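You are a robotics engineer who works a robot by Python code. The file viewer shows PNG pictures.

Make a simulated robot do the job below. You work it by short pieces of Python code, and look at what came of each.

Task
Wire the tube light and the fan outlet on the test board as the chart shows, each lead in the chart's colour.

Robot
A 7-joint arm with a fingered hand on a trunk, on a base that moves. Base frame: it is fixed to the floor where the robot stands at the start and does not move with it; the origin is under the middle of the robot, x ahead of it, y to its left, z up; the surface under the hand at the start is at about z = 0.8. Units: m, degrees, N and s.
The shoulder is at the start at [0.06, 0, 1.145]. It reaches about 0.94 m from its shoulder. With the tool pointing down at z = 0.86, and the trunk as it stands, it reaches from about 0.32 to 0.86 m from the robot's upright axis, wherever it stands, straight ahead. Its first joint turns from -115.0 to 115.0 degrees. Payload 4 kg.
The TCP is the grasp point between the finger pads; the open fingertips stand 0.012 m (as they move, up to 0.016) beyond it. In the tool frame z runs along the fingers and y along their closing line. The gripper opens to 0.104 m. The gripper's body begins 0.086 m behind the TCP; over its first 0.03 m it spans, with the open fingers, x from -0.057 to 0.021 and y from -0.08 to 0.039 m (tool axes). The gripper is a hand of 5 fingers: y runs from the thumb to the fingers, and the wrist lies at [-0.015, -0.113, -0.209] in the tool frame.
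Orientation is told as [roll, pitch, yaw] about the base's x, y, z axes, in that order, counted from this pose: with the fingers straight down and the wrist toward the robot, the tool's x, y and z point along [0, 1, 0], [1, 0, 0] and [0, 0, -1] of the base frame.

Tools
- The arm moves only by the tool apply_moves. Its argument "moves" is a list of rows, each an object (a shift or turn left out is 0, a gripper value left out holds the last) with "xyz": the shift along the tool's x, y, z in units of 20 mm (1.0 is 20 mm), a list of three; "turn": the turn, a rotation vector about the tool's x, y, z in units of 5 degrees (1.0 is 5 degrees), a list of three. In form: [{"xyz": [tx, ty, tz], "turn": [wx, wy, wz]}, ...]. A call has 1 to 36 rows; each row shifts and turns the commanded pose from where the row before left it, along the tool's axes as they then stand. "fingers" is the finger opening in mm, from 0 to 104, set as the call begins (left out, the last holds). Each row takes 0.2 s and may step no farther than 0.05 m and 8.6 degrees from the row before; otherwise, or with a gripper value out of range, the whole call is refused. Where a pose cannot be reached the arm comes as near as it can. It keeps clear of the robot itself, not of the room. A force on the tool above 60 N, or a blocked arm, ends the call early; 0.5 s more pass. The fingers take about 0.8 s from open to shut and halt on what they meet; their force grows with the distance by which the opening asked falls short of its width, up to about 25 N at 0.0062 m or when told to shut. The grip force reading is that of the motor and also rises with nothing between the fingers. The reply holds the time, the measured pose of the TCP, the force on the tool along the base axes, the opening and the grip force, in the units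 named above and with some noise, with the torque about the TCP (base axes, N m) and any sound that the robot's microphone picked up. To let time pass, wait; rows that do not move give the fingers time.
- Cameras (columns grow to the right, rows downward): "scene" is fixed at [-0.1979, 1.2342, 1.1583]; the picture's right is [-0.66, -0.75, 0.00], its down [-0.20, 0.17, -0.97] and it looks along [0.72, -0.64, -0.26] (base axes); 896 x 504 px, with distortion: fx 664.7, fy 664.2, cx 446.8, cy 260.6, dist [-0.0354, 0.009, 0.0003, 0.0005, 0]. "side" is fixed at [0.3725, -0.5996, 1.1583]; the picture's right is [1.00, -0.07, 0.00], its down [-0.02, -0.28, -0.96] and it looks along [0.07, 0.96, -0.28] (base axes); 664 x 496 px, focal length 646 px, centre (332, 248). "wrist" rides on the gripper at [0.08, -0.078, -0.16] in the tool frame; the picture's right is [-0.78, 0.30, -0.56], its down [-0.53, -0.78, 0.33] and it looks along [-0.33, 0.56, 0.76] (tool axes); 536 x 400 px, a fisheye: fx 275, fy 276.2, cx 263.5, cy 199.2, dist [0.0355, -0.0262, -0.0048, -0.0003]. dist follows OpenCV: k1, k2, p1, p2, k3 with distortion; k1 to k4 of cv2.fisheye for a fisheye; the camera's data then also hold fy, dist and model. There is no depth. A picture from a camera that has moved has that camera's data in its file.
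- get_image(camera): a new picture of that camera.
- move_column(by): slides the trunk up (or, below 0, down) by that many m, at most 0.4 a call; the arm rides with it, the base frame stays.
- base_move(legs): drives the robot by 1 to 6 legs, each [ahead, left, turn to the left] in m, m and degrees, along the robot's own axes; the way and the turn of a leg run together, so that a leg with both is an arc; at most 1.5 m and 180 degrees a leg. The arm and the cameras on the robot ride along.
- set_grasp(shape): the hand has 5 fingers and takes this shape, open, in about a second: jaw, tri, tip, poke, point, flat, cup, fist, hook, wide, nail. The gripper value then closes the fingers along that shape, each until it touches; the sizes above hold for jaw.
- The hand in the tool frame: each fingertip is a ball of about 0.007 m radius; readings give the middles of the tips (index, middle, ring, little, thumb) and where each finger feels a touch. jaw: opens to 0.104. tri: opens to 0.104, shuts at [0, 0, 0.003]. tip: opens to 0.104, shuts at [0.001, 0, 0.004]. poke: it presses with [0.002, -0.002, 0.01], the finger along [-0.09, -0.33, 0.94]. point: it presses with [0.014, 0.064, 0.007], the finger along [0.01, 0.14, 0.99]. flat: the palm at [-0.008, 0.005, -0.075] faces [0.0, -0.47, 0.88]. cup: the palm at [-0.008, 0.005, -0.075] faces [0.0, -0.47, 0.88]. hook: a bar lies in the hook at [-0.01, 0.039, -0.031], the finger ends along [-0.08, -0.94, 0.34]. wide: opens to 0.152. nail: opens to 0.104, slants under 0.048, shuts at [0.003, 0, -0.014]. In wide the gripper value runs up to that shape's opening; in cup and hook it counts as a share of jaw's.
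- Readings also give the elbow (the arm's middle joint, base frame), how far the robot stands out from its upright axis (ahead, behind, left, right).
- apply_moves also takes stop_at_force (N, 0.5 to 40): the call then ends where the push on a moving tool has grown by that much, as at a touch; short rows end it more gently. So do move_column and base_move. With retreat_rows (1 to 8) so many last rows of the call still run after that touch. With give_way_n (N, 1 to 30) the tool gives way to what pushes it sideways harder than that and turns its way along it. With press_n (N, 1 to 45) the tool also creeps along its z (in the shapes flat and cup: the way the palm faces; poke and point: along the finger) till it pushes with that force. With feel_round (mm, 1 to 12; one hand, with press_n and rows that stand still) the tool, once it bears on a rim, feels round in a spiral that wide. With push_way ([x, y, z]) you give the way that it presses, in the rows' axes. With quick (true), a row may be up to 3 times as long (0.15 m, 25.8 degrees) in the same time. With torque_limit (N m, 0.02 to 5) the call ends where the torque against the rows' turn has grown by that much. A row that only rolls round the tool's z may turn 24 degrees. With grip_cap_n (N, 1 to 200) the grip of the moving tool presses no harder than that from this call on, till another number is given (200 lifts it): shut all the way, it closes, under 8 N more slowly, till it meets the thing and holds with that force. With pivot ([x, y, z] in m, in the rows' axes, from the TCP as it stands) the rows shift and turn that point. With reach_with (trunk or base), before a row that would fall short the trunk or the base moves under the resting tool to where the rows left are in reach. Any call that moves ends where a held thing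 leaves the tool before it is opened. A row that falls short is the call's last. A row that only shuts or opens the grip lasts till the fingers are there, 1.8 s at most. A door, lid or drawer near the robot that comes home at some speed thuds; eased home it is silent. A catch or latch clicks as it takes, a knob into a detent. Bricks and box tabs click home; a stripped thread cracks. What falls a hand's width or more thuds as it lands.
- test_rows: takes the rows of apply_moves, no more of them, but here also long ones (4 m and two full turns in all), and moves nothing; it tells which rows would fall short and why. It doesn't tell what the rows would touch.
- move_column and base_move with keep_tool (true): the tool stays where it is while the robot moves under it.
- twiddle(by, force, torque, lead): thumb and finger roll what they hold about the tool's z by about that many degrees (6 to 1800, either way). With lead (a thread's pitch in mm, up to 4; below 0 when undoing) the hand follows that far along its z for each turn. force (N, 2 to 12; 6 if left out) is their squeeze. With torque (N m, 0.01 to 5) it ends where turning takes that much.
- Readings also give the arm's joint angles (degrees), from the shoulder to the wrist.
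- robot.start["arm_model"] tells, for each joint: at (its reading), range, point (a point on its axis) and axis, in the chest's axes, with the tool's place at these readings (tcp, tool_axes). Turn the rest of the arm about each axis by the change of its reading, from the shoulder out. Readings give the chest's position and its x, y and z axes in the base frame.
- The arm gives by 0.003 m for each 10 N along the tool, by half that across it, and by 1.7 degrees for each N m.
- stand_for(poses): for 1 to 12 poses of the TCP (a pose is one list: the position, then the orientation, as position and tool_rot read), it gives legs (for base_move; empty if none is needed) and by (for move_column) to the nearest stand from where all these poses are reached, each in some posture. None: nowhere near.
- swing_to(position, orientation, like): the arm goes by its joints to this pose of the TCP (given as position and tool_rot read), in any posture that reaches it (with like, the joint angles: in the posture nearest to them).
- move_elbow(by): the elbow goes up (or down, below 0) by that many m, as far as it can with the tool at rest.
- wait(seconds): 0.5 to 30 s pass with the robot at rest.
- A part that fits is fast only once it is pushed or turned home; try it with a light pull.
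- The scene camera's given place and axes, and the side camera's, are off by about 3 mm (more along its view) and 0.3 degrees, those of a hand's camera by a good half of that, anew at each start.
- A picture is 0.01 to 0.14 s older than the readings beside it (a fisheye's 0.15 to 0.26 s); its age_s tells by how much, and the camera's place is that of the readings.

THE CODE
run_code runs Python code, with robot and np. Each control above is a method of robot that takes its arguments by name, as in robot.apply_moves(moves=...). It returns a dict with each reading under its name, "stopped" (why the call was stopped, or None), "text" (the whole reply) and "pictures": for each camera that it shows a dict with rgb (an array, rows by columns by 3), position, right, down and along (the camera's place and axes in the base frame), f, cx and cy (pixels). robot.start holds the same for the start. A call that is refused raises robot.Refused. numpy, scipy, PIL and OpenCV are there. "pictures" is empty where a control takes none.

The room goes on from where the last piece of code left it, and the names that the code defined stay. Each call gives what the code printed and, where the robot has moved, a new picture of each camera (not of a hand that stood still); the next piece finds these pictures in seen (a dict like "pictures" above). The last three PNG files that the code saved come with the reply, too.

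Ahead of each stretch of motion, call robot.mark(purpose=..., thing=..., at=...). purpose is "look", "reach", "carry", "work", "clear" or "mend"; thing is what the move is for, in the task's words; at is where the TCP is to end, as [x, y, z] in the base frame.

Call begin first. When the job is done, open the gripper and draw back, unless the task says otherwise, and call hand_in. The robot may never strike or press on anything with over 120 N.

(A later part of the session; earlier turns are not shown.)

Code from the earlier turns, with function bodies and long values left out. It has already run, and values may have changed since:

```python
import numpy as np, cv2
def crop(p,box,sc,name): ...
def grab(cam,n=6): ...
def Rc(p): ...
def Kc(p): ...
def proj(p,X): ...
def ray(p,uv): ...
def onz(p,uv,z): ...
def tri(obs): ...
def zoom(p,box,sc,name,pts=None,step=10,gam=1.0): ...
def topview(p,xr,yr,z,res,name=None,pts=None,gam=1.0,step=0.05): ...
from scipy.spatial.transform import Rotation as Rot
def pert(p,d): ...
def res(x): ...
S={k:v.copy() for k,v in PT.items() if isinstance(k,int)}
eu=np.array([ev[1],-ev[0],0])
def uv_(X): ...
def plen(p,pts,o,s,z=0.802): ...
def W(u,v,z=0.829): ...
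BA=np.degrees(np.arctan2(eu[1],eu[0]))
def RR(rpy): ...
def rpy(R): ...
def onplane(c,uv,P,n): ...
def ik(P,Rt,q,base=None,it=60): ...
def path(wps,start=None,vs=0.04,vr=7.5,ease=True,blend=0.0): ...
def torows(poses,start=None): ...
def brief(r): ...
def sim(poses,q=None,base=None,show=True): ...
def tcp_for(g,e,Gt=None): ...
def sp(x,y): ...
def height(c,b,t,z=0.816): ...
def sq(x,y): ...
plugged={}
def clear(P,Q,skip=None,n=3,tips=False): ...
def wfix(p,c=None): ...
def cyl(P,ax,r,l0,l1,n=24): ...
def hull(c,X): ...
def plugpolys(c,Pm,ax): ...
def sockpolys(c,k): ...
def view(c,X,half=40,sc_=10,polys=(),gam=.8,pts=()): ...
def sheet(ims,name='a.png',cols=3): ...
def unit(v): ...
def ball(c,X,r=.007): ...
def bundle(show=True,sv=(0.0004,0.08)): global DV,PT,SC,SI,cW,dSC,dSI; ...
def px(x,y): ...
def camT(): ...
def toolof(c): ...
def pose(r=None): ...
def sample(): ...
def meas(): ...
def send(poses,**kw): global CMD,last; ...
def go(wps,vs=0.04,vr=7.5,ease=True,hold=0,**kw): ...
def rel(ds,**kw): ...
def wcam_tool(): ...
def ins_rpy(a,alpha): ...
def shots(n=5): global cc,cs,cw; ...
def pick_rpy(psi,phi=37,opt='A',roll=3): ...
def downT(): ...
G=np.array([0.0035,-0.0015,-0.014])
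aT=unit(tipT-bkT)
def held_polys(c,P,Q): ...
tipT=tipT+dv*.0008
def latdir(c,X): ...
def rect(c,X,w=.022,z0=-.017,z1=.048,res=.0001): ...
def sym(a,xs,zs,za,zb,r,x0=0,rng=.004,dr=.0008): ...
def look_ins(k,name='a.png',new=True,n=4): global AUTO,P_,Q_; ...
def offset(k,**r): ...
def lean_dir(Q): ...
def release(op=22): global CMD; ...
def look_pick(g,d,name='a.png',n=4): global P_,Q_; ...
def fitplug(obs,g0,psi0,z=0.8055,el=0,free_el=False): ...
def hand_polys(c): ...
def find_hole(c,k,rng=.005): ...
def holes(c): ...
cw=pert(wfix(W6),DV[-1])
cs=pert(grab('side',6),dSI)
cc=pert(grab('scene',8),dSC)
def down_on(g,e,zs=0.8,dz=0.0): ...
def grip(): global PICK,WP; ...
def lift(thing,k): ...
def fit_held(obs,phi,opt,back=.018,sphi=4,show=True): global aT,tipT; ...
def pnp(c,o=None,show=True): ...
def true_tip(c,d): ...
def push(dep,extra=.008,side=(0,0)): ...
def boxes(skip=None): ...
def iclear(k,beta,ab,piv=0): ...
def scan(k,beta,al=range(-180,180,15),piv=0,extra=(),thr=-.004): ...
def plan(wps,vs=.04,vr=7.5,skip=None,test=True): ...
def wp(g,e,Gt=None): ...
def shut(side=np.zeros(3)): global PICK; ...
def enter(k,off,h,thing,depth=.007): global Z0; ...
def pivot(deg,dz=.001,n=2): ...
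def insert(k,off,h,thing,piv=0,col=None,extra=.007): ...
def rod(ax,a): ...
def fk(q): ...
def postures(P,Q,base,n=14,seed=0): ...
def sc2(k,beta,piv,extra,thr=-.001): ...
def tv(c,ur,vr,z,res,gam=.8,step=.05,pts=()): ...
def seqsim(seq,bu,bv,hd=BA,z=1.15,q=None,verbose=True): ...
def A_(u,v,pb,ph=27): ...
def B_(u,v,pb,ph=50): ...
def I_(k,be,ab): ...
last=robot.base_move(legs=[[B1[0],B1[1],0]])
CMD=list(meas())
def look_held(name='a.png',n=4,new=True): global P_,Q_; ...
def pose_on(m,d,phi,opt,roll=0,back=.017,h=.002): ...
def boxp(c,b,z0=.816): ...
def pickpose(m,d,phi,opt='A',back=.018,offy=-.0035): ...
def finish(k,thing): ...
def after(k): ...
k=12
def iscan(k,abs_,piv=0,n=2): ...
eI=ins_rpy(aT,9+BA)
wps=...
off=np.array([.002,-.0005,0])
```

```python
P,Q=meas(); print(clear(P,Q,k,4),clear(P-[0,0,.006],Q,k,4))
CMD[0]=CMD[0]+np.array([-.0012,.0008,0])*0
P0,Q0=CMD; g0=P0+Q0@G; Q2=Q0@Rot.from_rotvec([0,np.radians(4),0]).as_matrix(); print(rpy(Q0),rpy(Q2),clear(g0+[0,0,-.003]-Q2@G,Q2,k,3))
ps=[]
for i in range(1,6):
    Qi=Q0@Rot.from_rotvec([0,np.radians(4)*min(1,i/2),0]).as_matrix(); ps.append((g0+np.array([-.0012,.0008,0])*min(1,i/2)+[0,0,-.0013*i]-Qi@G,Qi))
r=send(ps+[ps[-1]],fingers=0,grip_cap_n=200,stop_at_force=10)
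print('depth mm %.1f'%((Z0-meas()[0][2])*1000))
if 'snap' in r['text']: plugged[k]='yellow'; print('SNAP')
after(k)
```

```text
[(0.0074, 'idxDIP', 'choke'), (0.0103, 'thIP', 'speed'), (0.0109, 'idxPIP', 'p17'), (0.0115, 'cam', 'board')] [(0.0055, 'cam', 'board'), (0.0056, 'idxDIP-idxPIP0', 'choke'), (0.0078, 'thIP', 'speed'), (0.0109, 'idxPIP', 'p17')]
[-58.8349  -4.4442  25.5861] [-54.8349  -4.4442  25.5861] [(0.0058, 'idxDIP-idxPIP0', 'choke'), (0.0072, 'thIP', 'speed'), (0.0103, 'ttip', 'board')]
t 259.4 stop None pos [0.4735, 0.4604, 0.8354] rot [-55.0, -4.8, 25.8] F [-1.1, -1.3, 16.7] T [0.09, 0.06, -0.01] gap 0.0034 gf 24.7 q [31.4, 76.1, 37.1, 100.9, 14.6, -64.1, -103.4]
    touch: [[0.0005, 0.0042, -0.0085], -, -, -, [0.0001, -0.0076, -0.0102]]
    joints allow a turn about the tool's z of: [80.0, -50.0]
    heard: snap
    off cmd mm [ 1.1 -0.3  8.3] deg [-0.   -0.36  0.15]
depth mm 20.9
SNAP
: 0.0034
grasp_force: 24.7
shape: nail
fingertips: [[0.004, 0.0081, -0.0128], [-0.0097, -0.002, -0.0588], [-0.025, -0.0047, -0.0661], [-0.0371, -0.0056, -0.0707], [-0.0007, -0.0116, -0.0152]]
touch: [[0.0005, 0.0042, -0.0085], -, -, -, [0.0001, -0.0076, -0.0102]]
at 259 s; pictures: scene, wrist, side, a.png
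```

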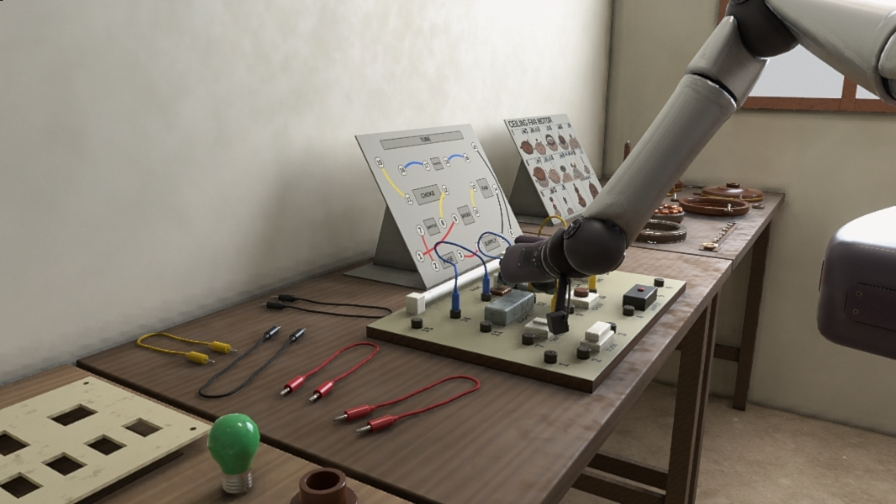

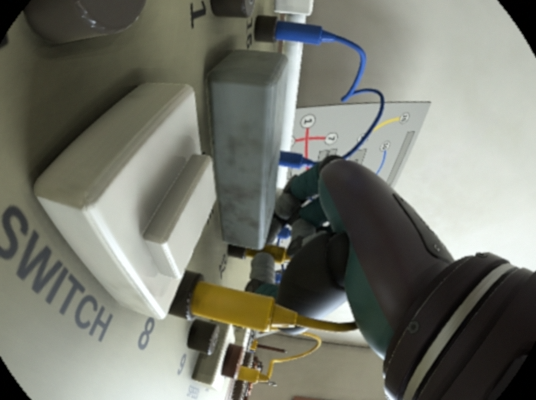

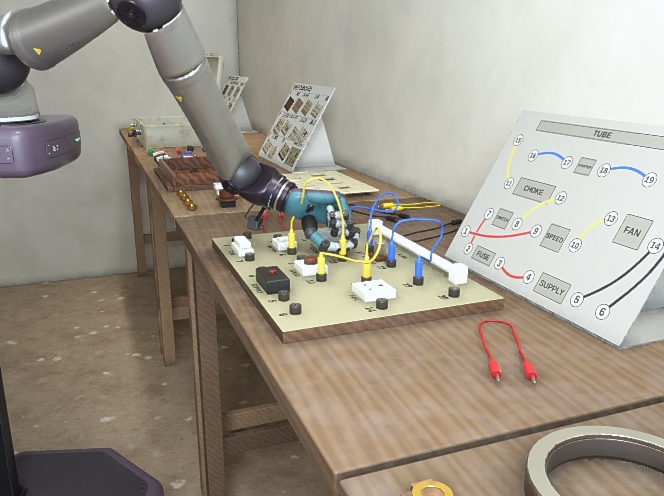

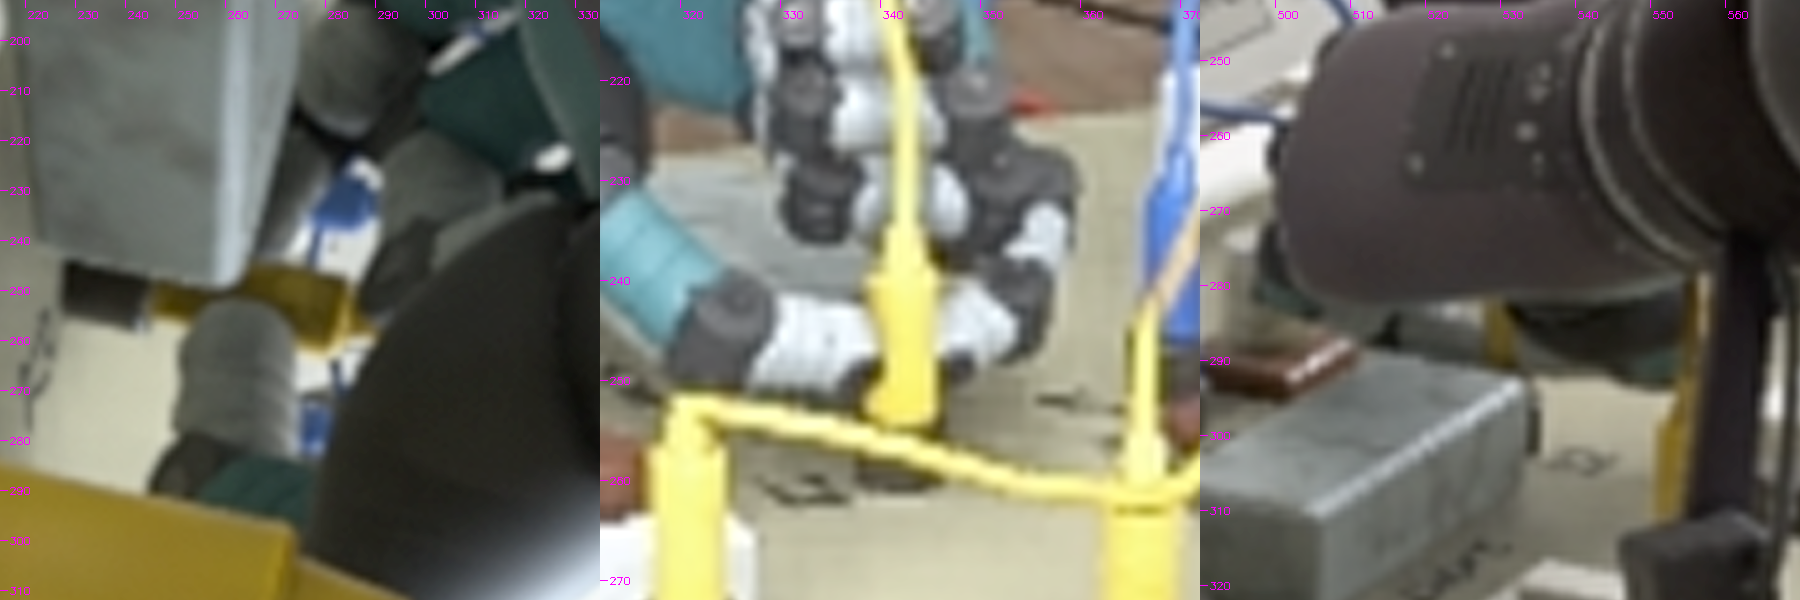

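```python
def release(op=18,out=.03,up=.055):
    global CMD
    P,Q=meas(); L=lean_dir(CMD[1]); robot.mark(purpose='clear',thing='plug in its socket',at=list(P+L*out+[0,0,up]))
    d=max(0,P[2]-CMD[0][2])
    return rel([[0,0,d+.0005],[0,0,.002],L*.004+[0,0,.004],L*out*.28+[0,0,up*.2],L*out*.35+[0,0,up*.36],L*(out*.37-.004)+[0,0,up*.33]],fingers=op)
release(18,.04,.055)
shots(1); shots(3)
sheet([view(cc,(390,415),45,7.1),view(cs,(272,218),25,12.8),view(cs,S[12]+[0,0,.05],55,320/55)],'a.png')
```

```text
t 261.2 stop None pos [0.4531, 0.4967, 0.8915] rot [-54.5, -4.4, 25.7] F [-0.3, 0.0, -0.7] T [0.01, -0.03, -0.01] gap 0.0191 gf 0.0 q [30.4, 68.3, 42.1, 109.1, 22.9, -67.5, -106.3]
    joints allow a turn about the tool's z of: [330.0, -50.0]
    off cmd mm [0.2 0.9 0.7] deg [0.29 0.19 0.17]
at 261 s; pictures: scene, wrist, side, a.png
```

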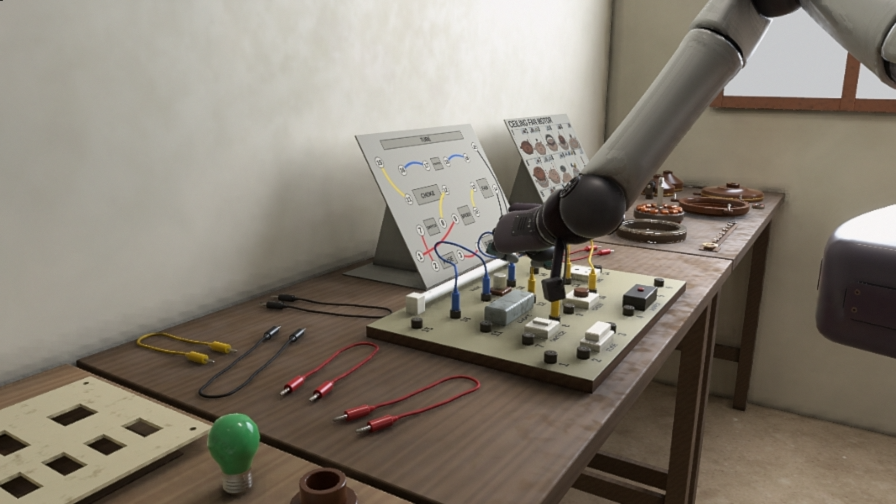

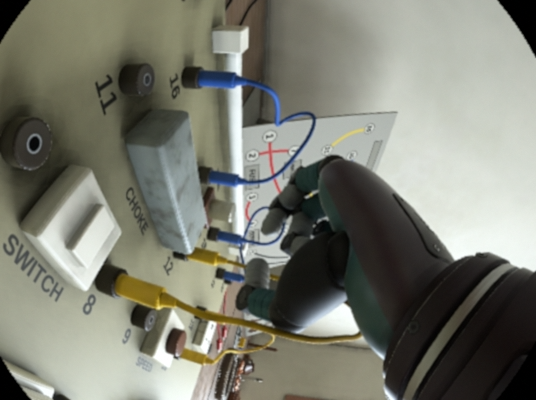

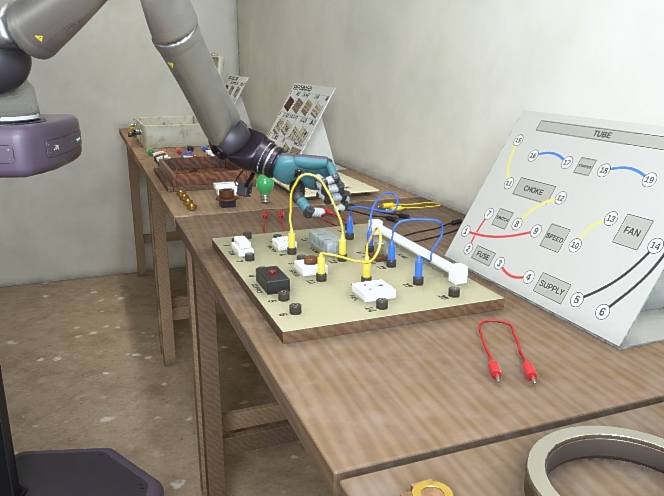

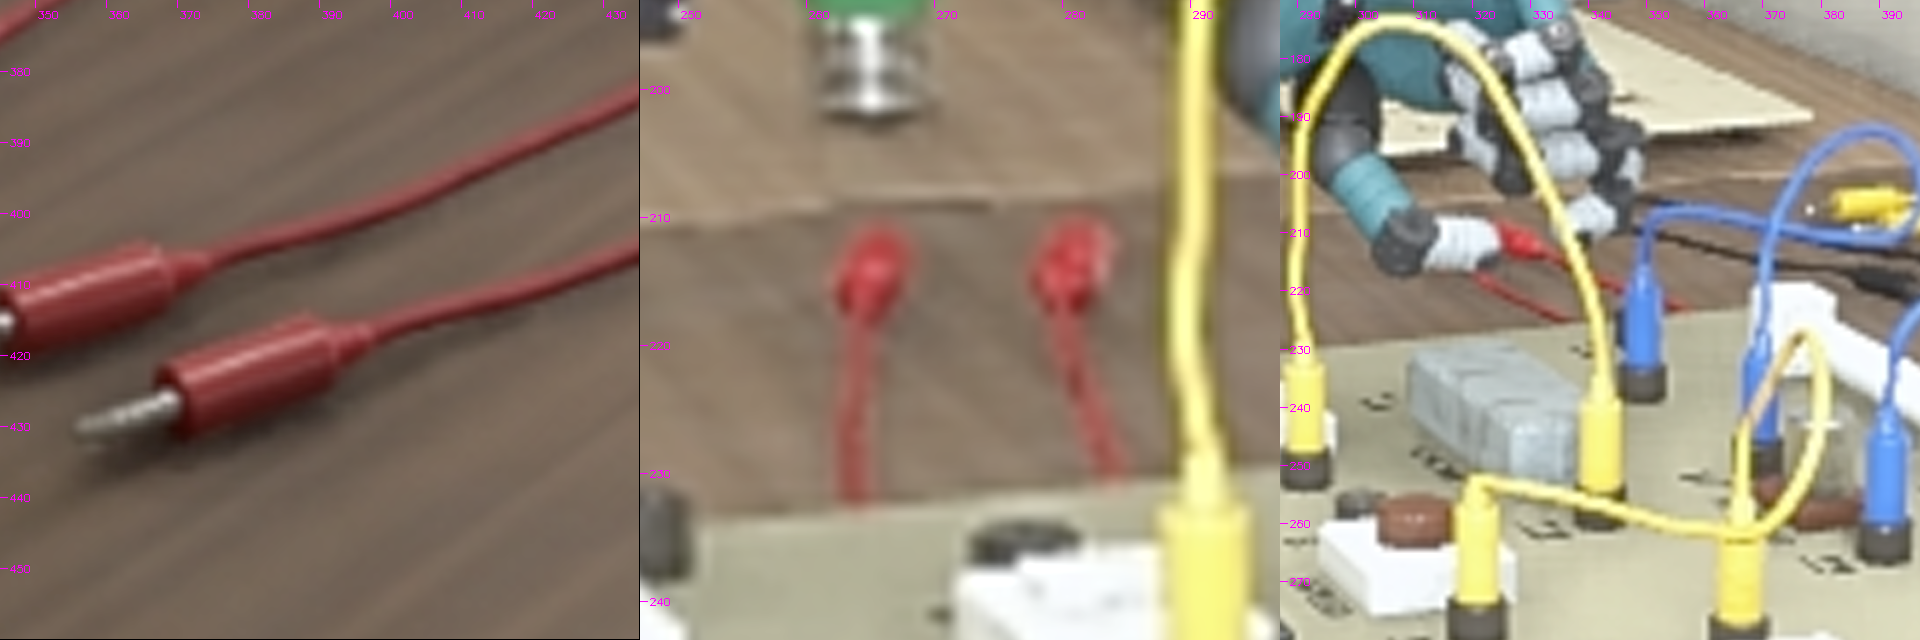

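```python
mR,dR,pR=fitplug([(cc,'t',(355.5,430.5)),(cc,'f',(369.5,426.5)),(cc,'b',(390,419)),(cs,'b',(264.6,216))],(.32,.87),90)
for be in (-64,): print([(ab,)+iclear(3,be,ab) for ab in (20,30,40,50,60,110,120,130)])
g,e=pickpose(mR,dR,26,back=.018)
wps=[wp(W(.0,.16,.925),[-45,-3,22]),wp(W(-.005,.33,.92),[-5,0,10]),wp(g+[0,0,.06],[e[0]-3,0,e[2]]),wp(g+[0,0,.022],e)]
if plan(wps,vs=.04):
    robot.mark(purpose='reach',thing='red lead for 3-4',at=list(tcp_for(g,e)))
    go(wps,vs=.04,fingers=18)
    shots(2); look_pick(mR,dR)
```

```text
mid [0.3248 0.8672 0.8053] [-0.0069  0.4393] psi 84.9 el 0.0 res [ 0.9  0.1 -1.1 -0.6  0.1  0.2 -0.3 -0.8 -0.5  0. ]
[(20, 0.0079, 'idxPIP-idxMCP1', 'fusetop'), (30, 0.0053, 'idxPIP-idxMCP0', 'fusetop'), (40, 0.0031, 'idxPIP-idxMCP0', 'fusetop'), (50, -0.0018, 'idxDIP-idxPIP0', 'fusetop'), (60, -0.0034, 'idxDIP-idxPIP0', 'fusetop'), (110, -0.0016, 'idxDIP', 'fusetop'), (120, 0.0036, 'idxDIP', 'fusetop'), (130, 0.0089, 'idxDIP', 'fusetop')]
sim q [  22.   67.   62.  110.   55.  -70. -104.] err 0.0000 margin 40 elbow [0.19 0.43 1.29] wrist [0.25 0.72 1.1 ]
sim q [ 19.  82.  73. 110.  51. -66. -72.] err 0.0000 margin 42 elbow [0.22 0.44 1.21] wrist [0.22 0.77 1.09]
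sim q [ 18.  97.  67. 108.  28. -61. -52.] err 0.0000 margin 42 elbow [0.22 0.44 1.12] wrist [0.2  0.77 1.  ]
16 rows; clearance (0.0232, 'ttip', 'table')
every row is in reach
t 264.9 stop None pos [0.3223, 0.865, 0.8166] rot [25.9, -0.1, -5.1] F [0.4, 0.3, -0.6] T [0.03, 0.02, 0.02] gap 0.0191 gf 0.1 q [18.7, 94.2, 67.2, 109.8, 29.9, -61.8, -51.2]
    joints allow a turn about the tool's z of: [150.0, -240.0]
    off cmd mm [-0.3 -0.1  0.3] deg [-0.12 -0.06 -0.04]
at 265 s; pictures: scene, wrist, side, a.png
```

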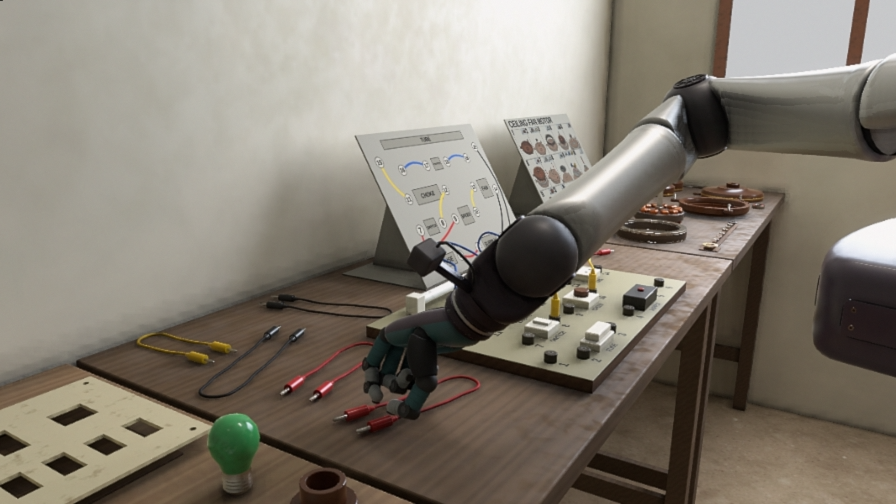

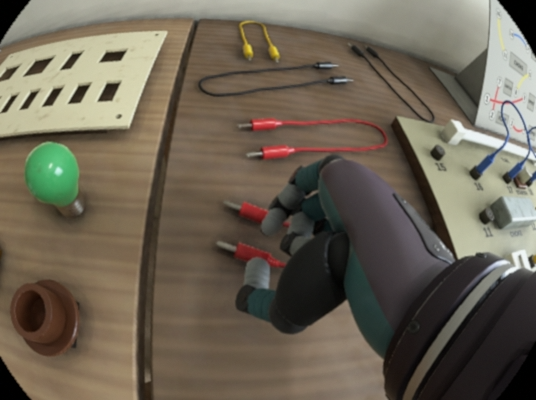

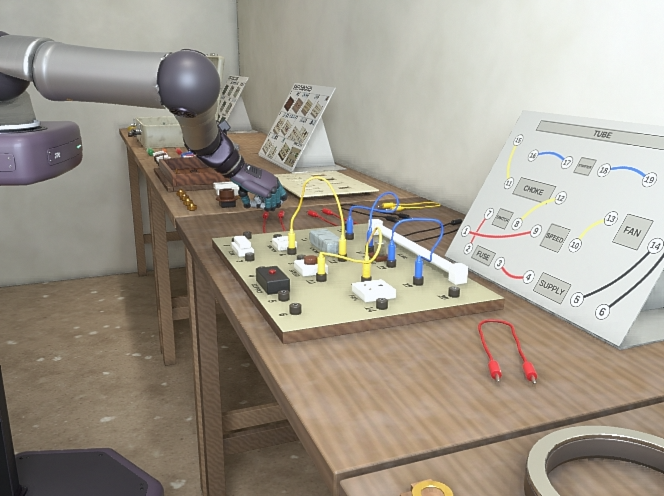

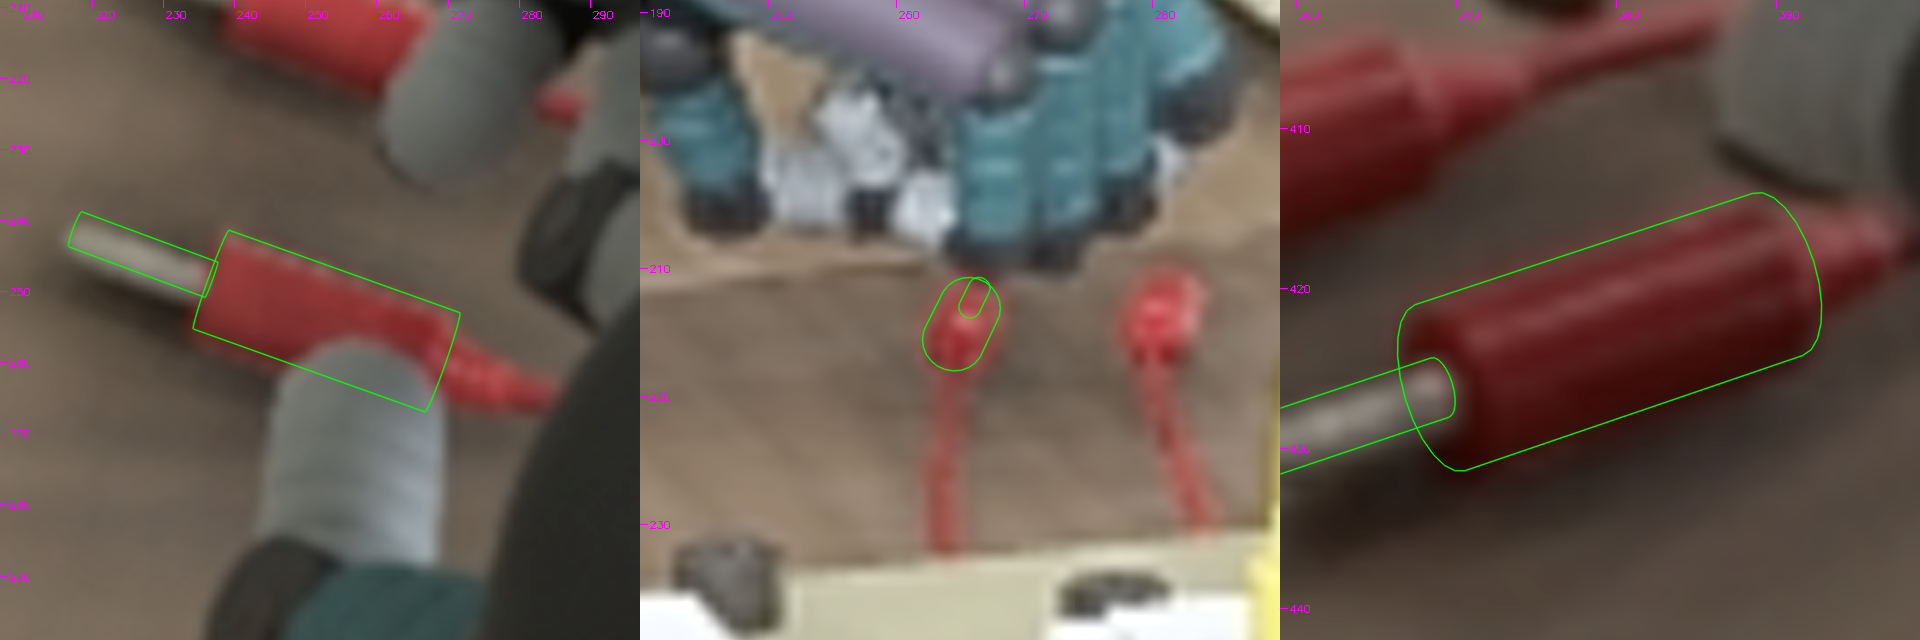

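```python
def take(g,e,thing,k,phi,opt='A',zs=.8):
    down_on(g,e,zs)
    if np.linalg.norm(last['wrist_force'])>3.5: print('TOUCH',last['text'].split('\njoint angles')[0].split('shape')[1]); return False
    grip()
    if last['finger_gap']<.004: print('EMPTY'); return False
    lift(thing,k)
    fit_held([('w','f',(239.5,240.8)),('w','b',(274,253.5))] if opt=='A' else [],phi,opt,back=.018,sphi=1,show=False)
    shots(1); look_held(); return True
g,e=pickpose(mR,dR,26,back=.0185,offy=-.003)
take(g,e,'red lead for 3-4',3,26)
```

```text
t 266.2 stop None pos [0.323, 0.8651, 0.7952] rot [25.9, -0.1, -5.1] F [-0.3, 0.3, 0.0] T [-0.03, -0.03, -0.02] gap 0.0191 gf 0.0 q [18.1, 96.3, 65.0, 107.9, 26.9, -60.5, -49.9]
    joints allow a turn about the tool's z of: [140.0, -240.0]
    off cmd mm [-0.3 -0.5  1. ] deg [-0.16 -0.09 -0.06]
t 267.1 stop None pos [0.3237, 0.8651, 0.7923] rot [25.9, -0.1, -5.1] F [-0.1, 0.1, 2.9] T [-0.03, 0.05, -0.02] gap 0.0191 gf 0.0 q [18.1, 96.4, 64.8, 107.7, 26.7, -60.3, -49.8]
    mean force: [-0.4, -0.01, 1.06]
    touch: [[-0.0024, 0.0191, -0.0086], -, -, -, [-0.0017, -0.0192, -0.0072]]
    joints allow a turn about the tool's z of: [140.0, -240.0]
t 268.9 stop None pos [0.3229, 0.8661, 0.7925] rot [25.9, -0.1, -5.1] F [0.6, 0.0, 3.6] T [0.01, -0.06, -0.01] gap 0.0081 gf 4.2 q [18.0, 96.4, 64.8, 107.7, 26.6, -60.4, -49.7]
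    mean force: [0.33, -0.14, 3.03]
    touch: [[0.0012, 0.0081, -0.0107], -, -, -, [0.0026, -0.0068, -0.0147]]
    joints allow a turn about the tool's z of: [150.0, -240.0]
G at pick [0.3207 0.8635 0.8068] [0.0041, 0.0092, -0.0143] [0.0027, -0.0128, -0.0157]
t 270.0 stop None pos [0.3225, 0.8646, 0.8112] rot [25.8, 0.0, -5.2] F [0.2, 0.9, 0.4] T [-0.02, 0.0, 0.0] gap 0.0067 gf 3.5 q [18.4, 94.1, 66.1, 109.3, 29.3, -61.0, -50.2]
    touch: [[0.0014, 0.0035, -0.0119], -, -, -, [0.0034, -0.0069, -0.0131]]
    joints allow a turn about the tool's z of: [160.0, -240.0]
    off cmd mm [-0.  -1.8 -0.5] deg [-0.04  0.03 -0.09]
t 271.0 stop None pos [0.3224, 0.8635, 0.8264] rot [25.7, 0.0, -5.2] F [-0.4, 0.2, 0.1] T [0.03, -0.01, -0.01] gap 0.0063 gf 7.9 q [18.5, 92.1, 67.3, 110.3, 31.6, -61.4, -50.7]
    touch: [[0.0029, 0.0053, -0.012], -, -, -, [0.0045, -0.0074, -0.0123]]
    joints allow a turn about the tool's z of: [170.0, -240.0]
    off cmd mm [ 0.1 -1.6 -0.6] deg [-0.11 -0.01 -0.07]
at 271 s; pictures: scene, wrist, side, a.png
```

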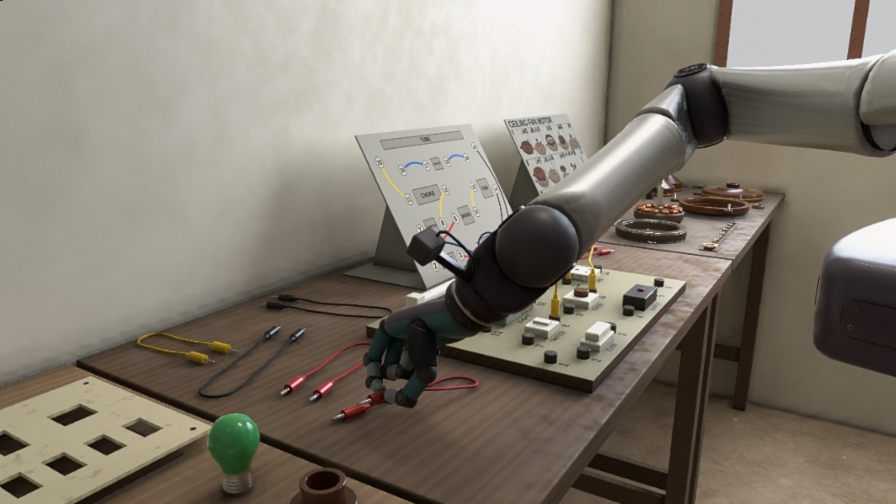

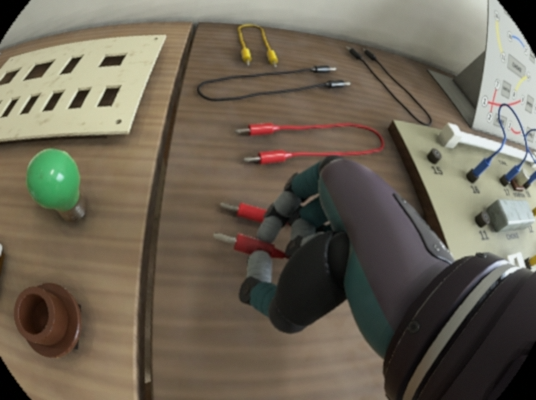

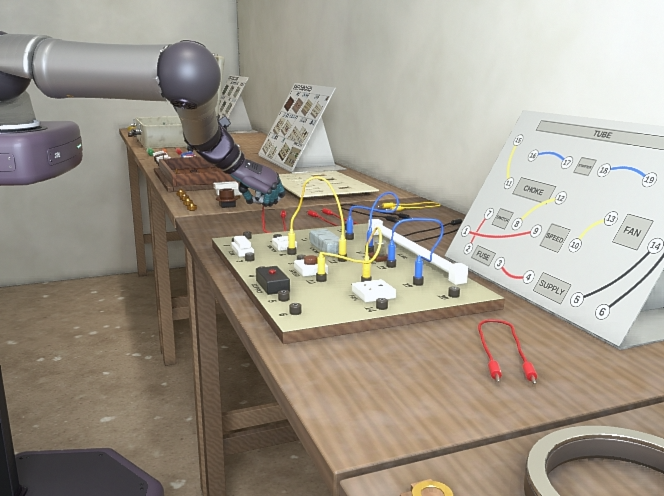

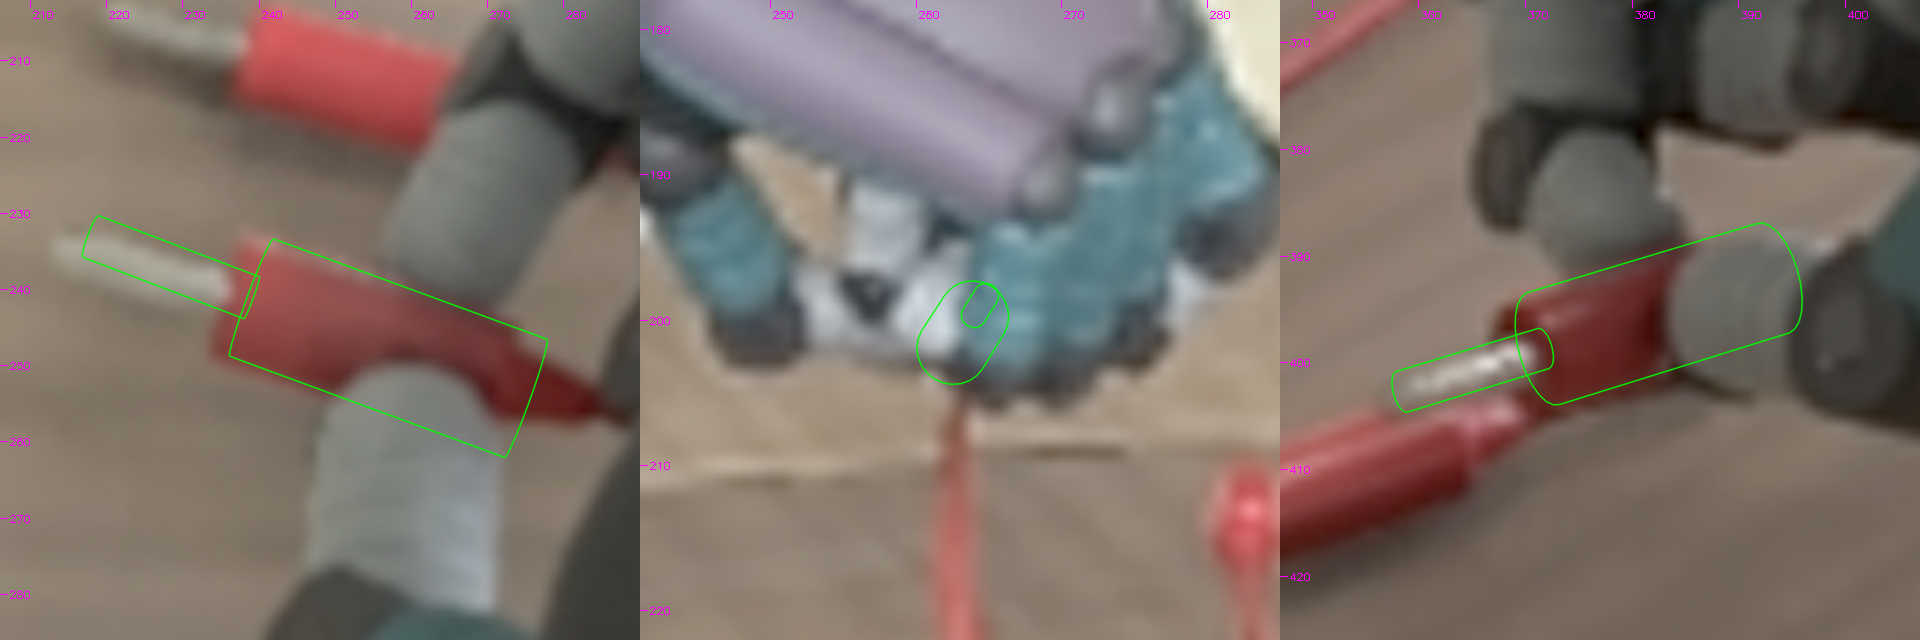

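```python
fit_held([('w','t',(213.3,234.3)),('w','f',(235.7,240.8)),('w','b',(271,251.5)),(cc,'t',(356,403)),(cc,'f',(369,398.8))],25,'A',back=.02)
k=3; iscan(k,(25,30,35,40,45))
eI=ins_rpy(aT,36+BA)
wps=[wp(W(-.035,.415,.885),[15,0,2]),wp(W(-.115,.31,.925),[-15,0,22]),wp(W(-.145,.185,.93),[-45,0,42]),wp(S[k]+[0,0,.04],eI,tipT),wp(S[k]+[0,0,.009],eI,tipT)]
if plan(wps,vs=.024,skip=k):
    go(wps,vs=.024,hold=1)
    shots(1); look_ins(k)
```

```text
phi 25.6 yaw -3.3 h,y,back,kin mm [ 3.1  0.4 19.3  1.   0.9  0.7] res [-0.1 -0.7 -1.3 -0.1  1.2  0.6  0.4  0.3 -0.1 -0.1]
25 [-64.4  -3.3  41.8] [(0.0097, 'idxPIP-idxMCP1', 'fusetop'), (0.0137, 'idxDIP', 'fuse')] early [(0.0181, 'idxDIP', 'fusetop')]
30 [-64.4  -3.3  46.8] [(0.0078, 'idxPIP-idxMCP0', 'fusetop'), (0.0125, 'idxDIP', 'fuse')] early [(0.0162, 'idxDIP', 'fusetop')]
35 [-64.4  -3.3  51.8] [(0.006, 'idxDIP-idxPIP0', 'fusetop'), (0.0115, 'idxDIP', 'fuse')] early [(0.0143, 'idxDIP', 'fusetop')]
40 [-64.4  -3.3  56.8] [(0.0037, 'idxDIP-idxPIP0', 'fusetop'), (0.0109, 'idxDIP', 'fuse')] early [(0.0126, 'idxDIP', 'fusetop')]
45 [-64.4  -3.3  61.8] [(0.0017, 'idxDIP-idxPIP0', 'fusetop'), (0.0107, 'idxDIP', 'fuse')] early [(0.0112, 'idxDIP', 'fusetop')]
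sim q [ 26.  64.  70. 128.  58. -65. -86.] err 0.0000 margin 24 elbow [0.18 0.42 1.3 ] wrist [0.15 0.71 1.12]
sim q [  41.   55.   46.  144.   11.  -69. -103.] err 0.0000 margin 8 elbow [0.11 0.36 1.34] wrist [0.09 0.57 1.06]
sim q [  49.   71.   27.  133.  -28.  -75. -105.] err 0.0001 margin 9 elbow [0.11 0.3  1.26] wrist [0.1  0.49 0.97]
22 rows; clearance (0.0272, 'idxDIP', 'fusetop')
every row is in reach
t 276.0 stop None pos [0.3165, 0.4751, 0.8664] rot [-64.3, -3.6, 52.8] F [0.6, 0.0, -0.3] T [0.01, -0.01, -0.03] gap 0.0062 gf 8.4 q [50.4, 71.5, 27.6, 132.4, -28.9, -73.9, -105.9]
    touch: [[0.0028, 0.0049, -0.0122], -, -, -, [0.004, -0.007, -0.0132]]
    joints allow a turn about the tool's z of: [70.0, -210.0]
    off cmd mm [ 0.1 -1.3 -3.4] deg [ 0.31 -0.06 -0.02]
w socket 1.1  body 1.2 (pred 1.1)  pin 0.6 (pred 1.1) l [-0.22 -0.98]
s socket 0.1  body 0.5 (pred 0.1)  pin -0.4 (pred 0.1) l [1.   0.06]
c socket -0.8  body -0.6 (pred 0.5)  pin -0.5 (pred 0.5) l [-0.83 -0.56]
pred tip-socket mm [ 0.2 -1.1  5.7] axis [ 0.001  0.005 -1.   ]
at 276 s; pictures: scene, wrist, side, a.png
```

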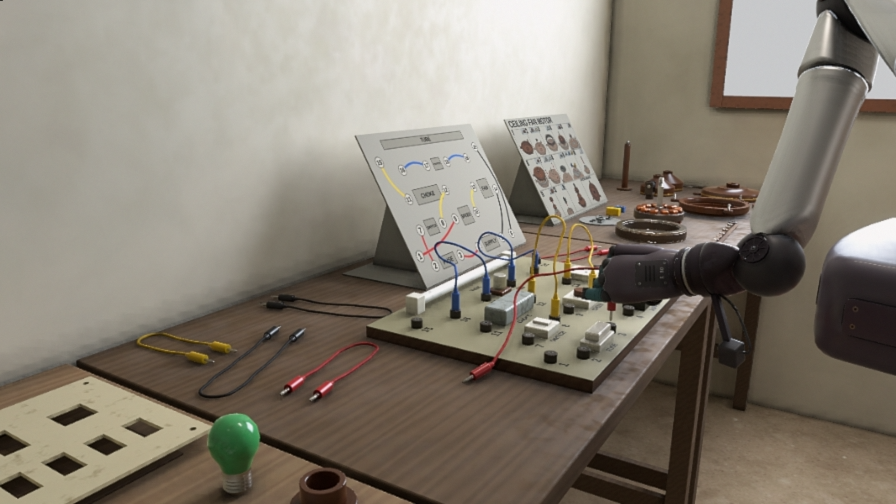

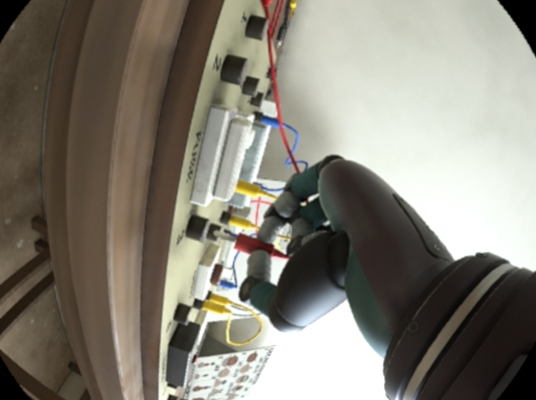

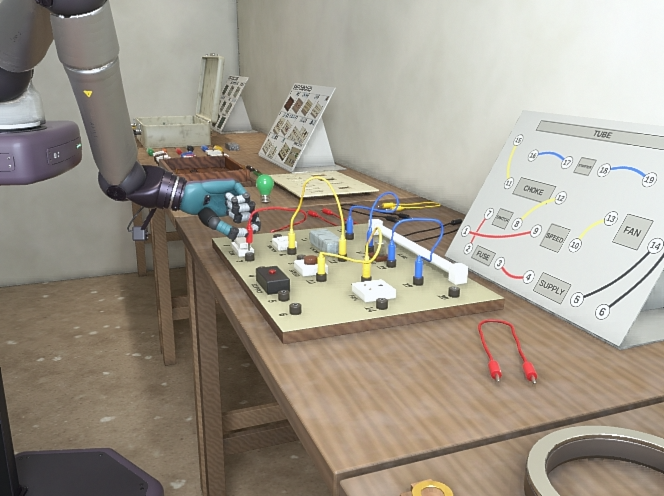

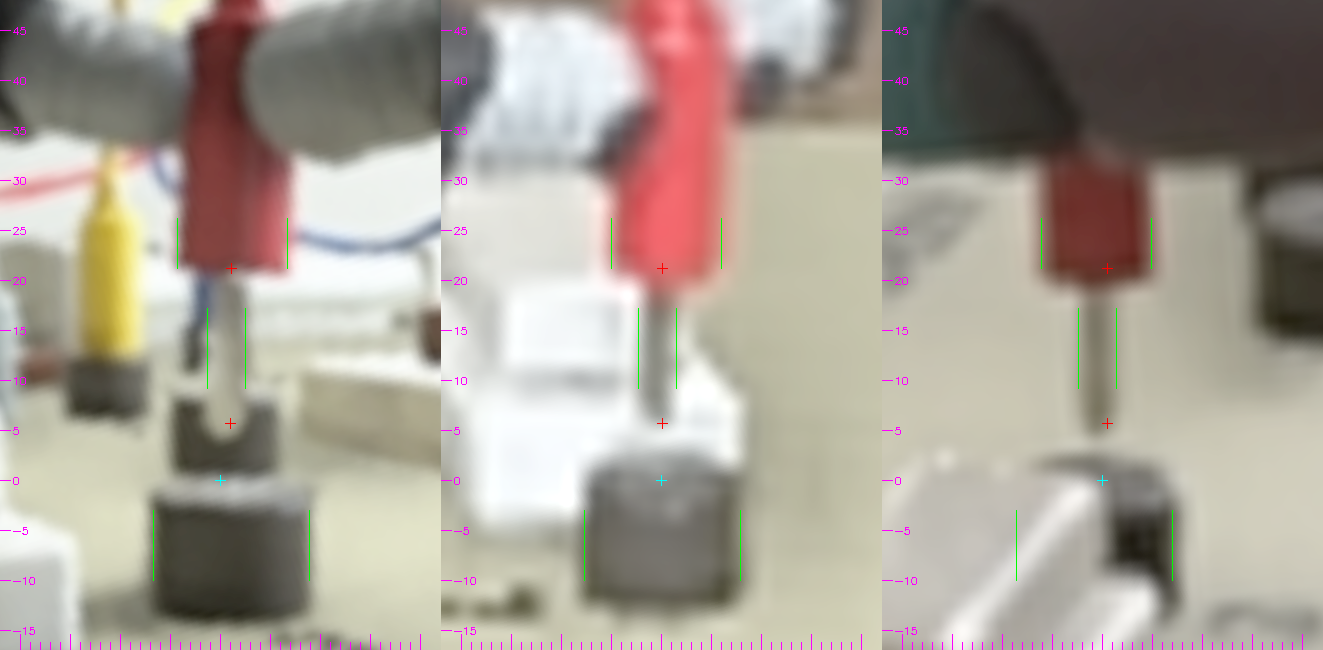

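```python
off=offset(k,w=-.7,s=-.5,c=-.4)
ok=insert(k,off,.0045,'red plug into socket 3',extra=.008)
after(k)
```

```text
offset mm [-0.41  0.8 ] resid [ 0.01  0.09  0.13 -0.09  0.28]
t 278.0 stop None pos [0.3171, 0.4758, 0.8571] rot [-64.3, -3.6, 52.8] F [-0.1, 0.0, 3.8] T [0.05, 0.07, 0.02] gap 0.0054 gf 18.2 q [50.0, 73.2, 26.7, 131.2, -29.7, -74.4, -105.8]
    touch: [[0.0024, 0.004, -0.0114], -, -, -, [0.0052, -0.0073, -0.0127]]
    joints allow a turn about the tool's z of: [70.0, -210.0]
    off cmd mm [-0.4  1.   0.7] deg [ 0.2  -0.04 -0.  ]
depth mm 4.6
t 280.4 stop None pos [0.3172, 0.4754, 0.8416] rot [-64.3, -3.7, 53.0] F [-1.9, 0.7, 16.5] T [0.11, 0.14, 0.0] gap 0.0054 gf 25.0 q [49.3, 75.9, 25.4, 129.4, -31.0, -75.6, -105.8]
    touch: [[0.0038, 0.0037, -0.0115], -, -, -, [0.003, -0.0066, -0.0111]]
    joints allow a turn about the tool's z of: [60.0, -200.0]
    heard: snap
    off cmd mm [-0.  1.  4.] deg [ 0.26 -0.19  0.18]
depth mm 19.3
SNAP
: 0.0054
grasp_force: 25.0
shape: nail
fingertips: [[0.004, 0.0077, -0.0142], [-0.0085, -0.0019, -0.0579], [-0.0249, -0.0044, -0.0647], [-0.0364, -0.0041, -0.0708], [0.0004, -0.0108, -0.0163]]
touch: [[0.0038, 0.0037, -0.0115], -, -, -, [0.003, -0.0066, -0.0111]]
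at 280 s; pictures: scene, wrist, side, a.png
```

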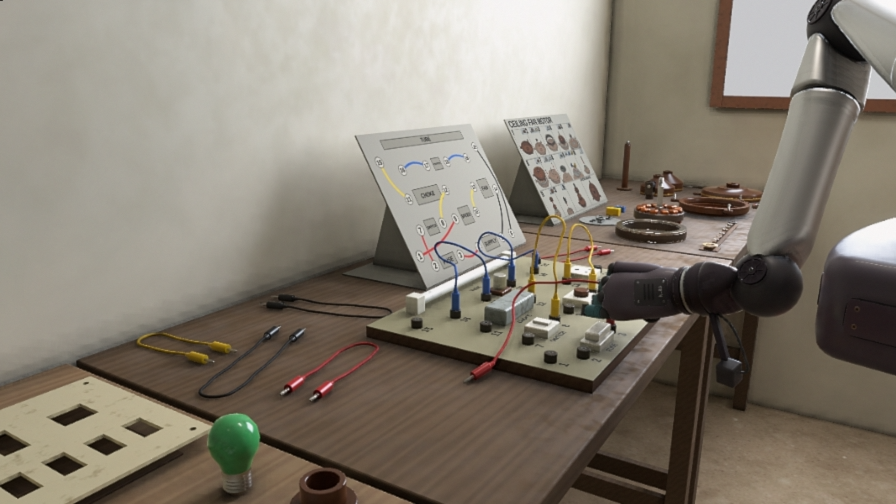

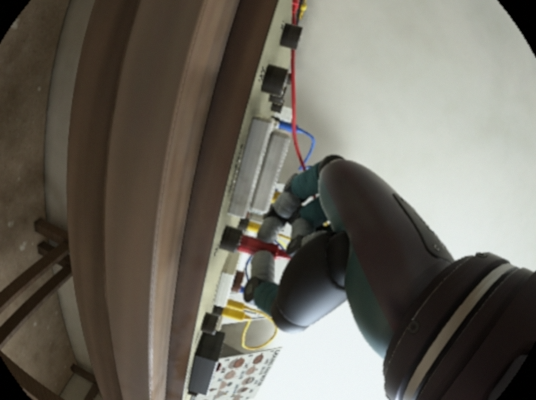

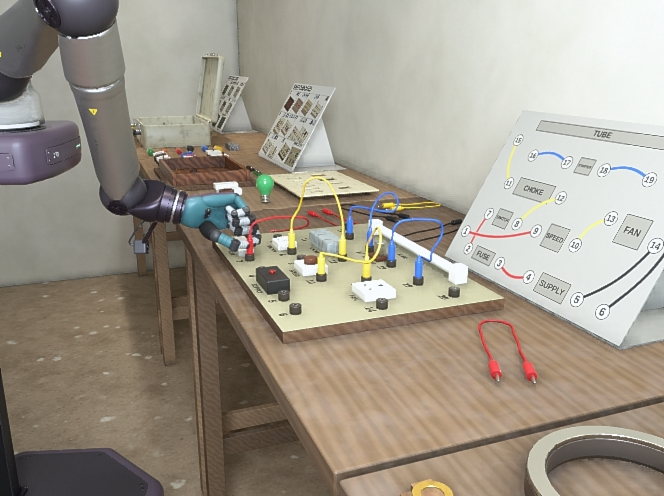

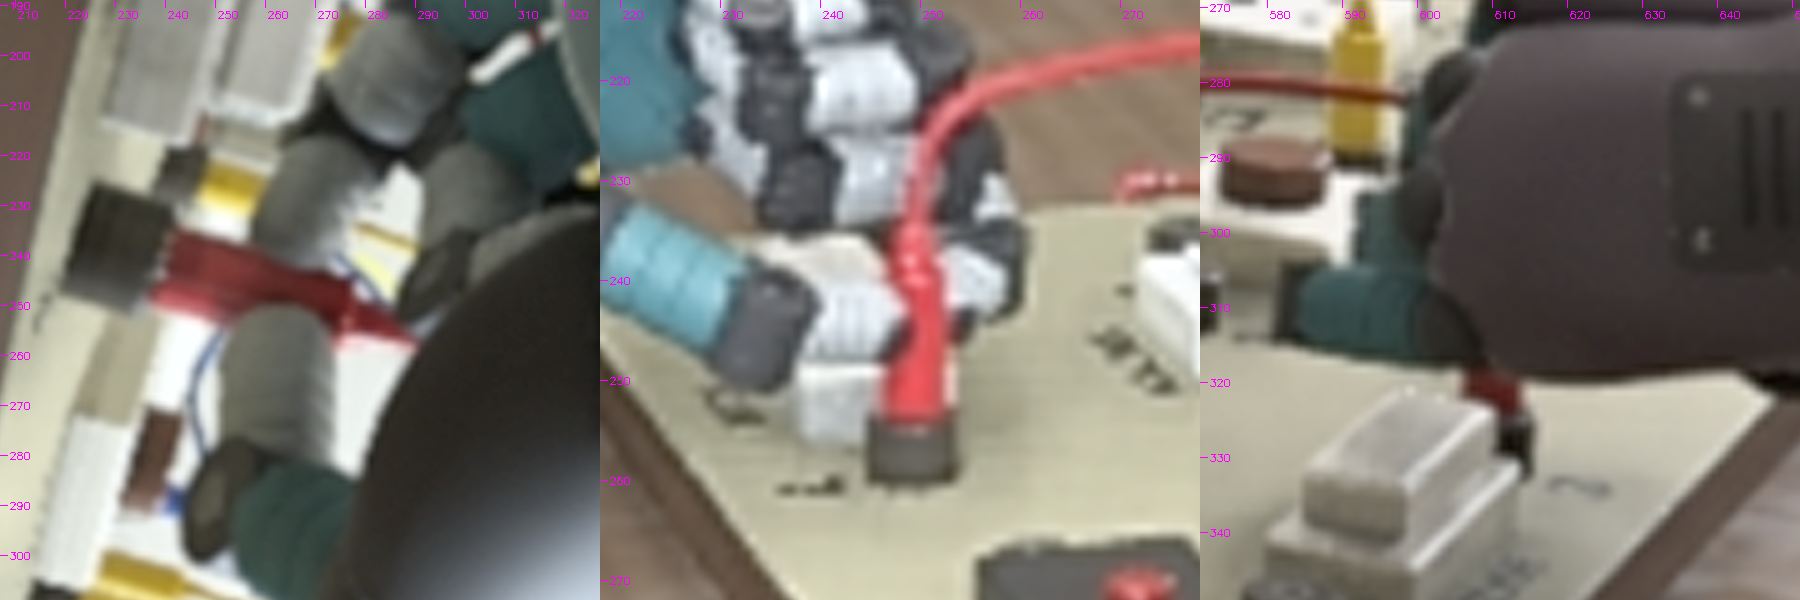

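```python
release(18,.022,.055)
shots(1); shots(4); X=W(-.03,.26,.81)
sheet([view(cw,X,50,320/50),view(cs,X,25,320/25),view(cc,X,30,320/30)],'a.png')
```

```text
t 282.2 stop None pos [0.2995, 0.4851, 0.8965] rot [-64.1, -3.7, 52.8] F [-0.2, 0.2, -0.2] T [0.02, 0.01, 0.02] gap 0.0188 gf 0.1 q [51.3, 66.8, 30.0, 138.5, -25.9, -75.1, -106.9]
    joints allow a turn about the tool's z of: [70.0, -230.0]
    off cmd mm [ 0.2 -2.1 -1.6] deg [0.28 0.11 0.05]
at 282 s; pictures: scene, wrist, side, a.png
```

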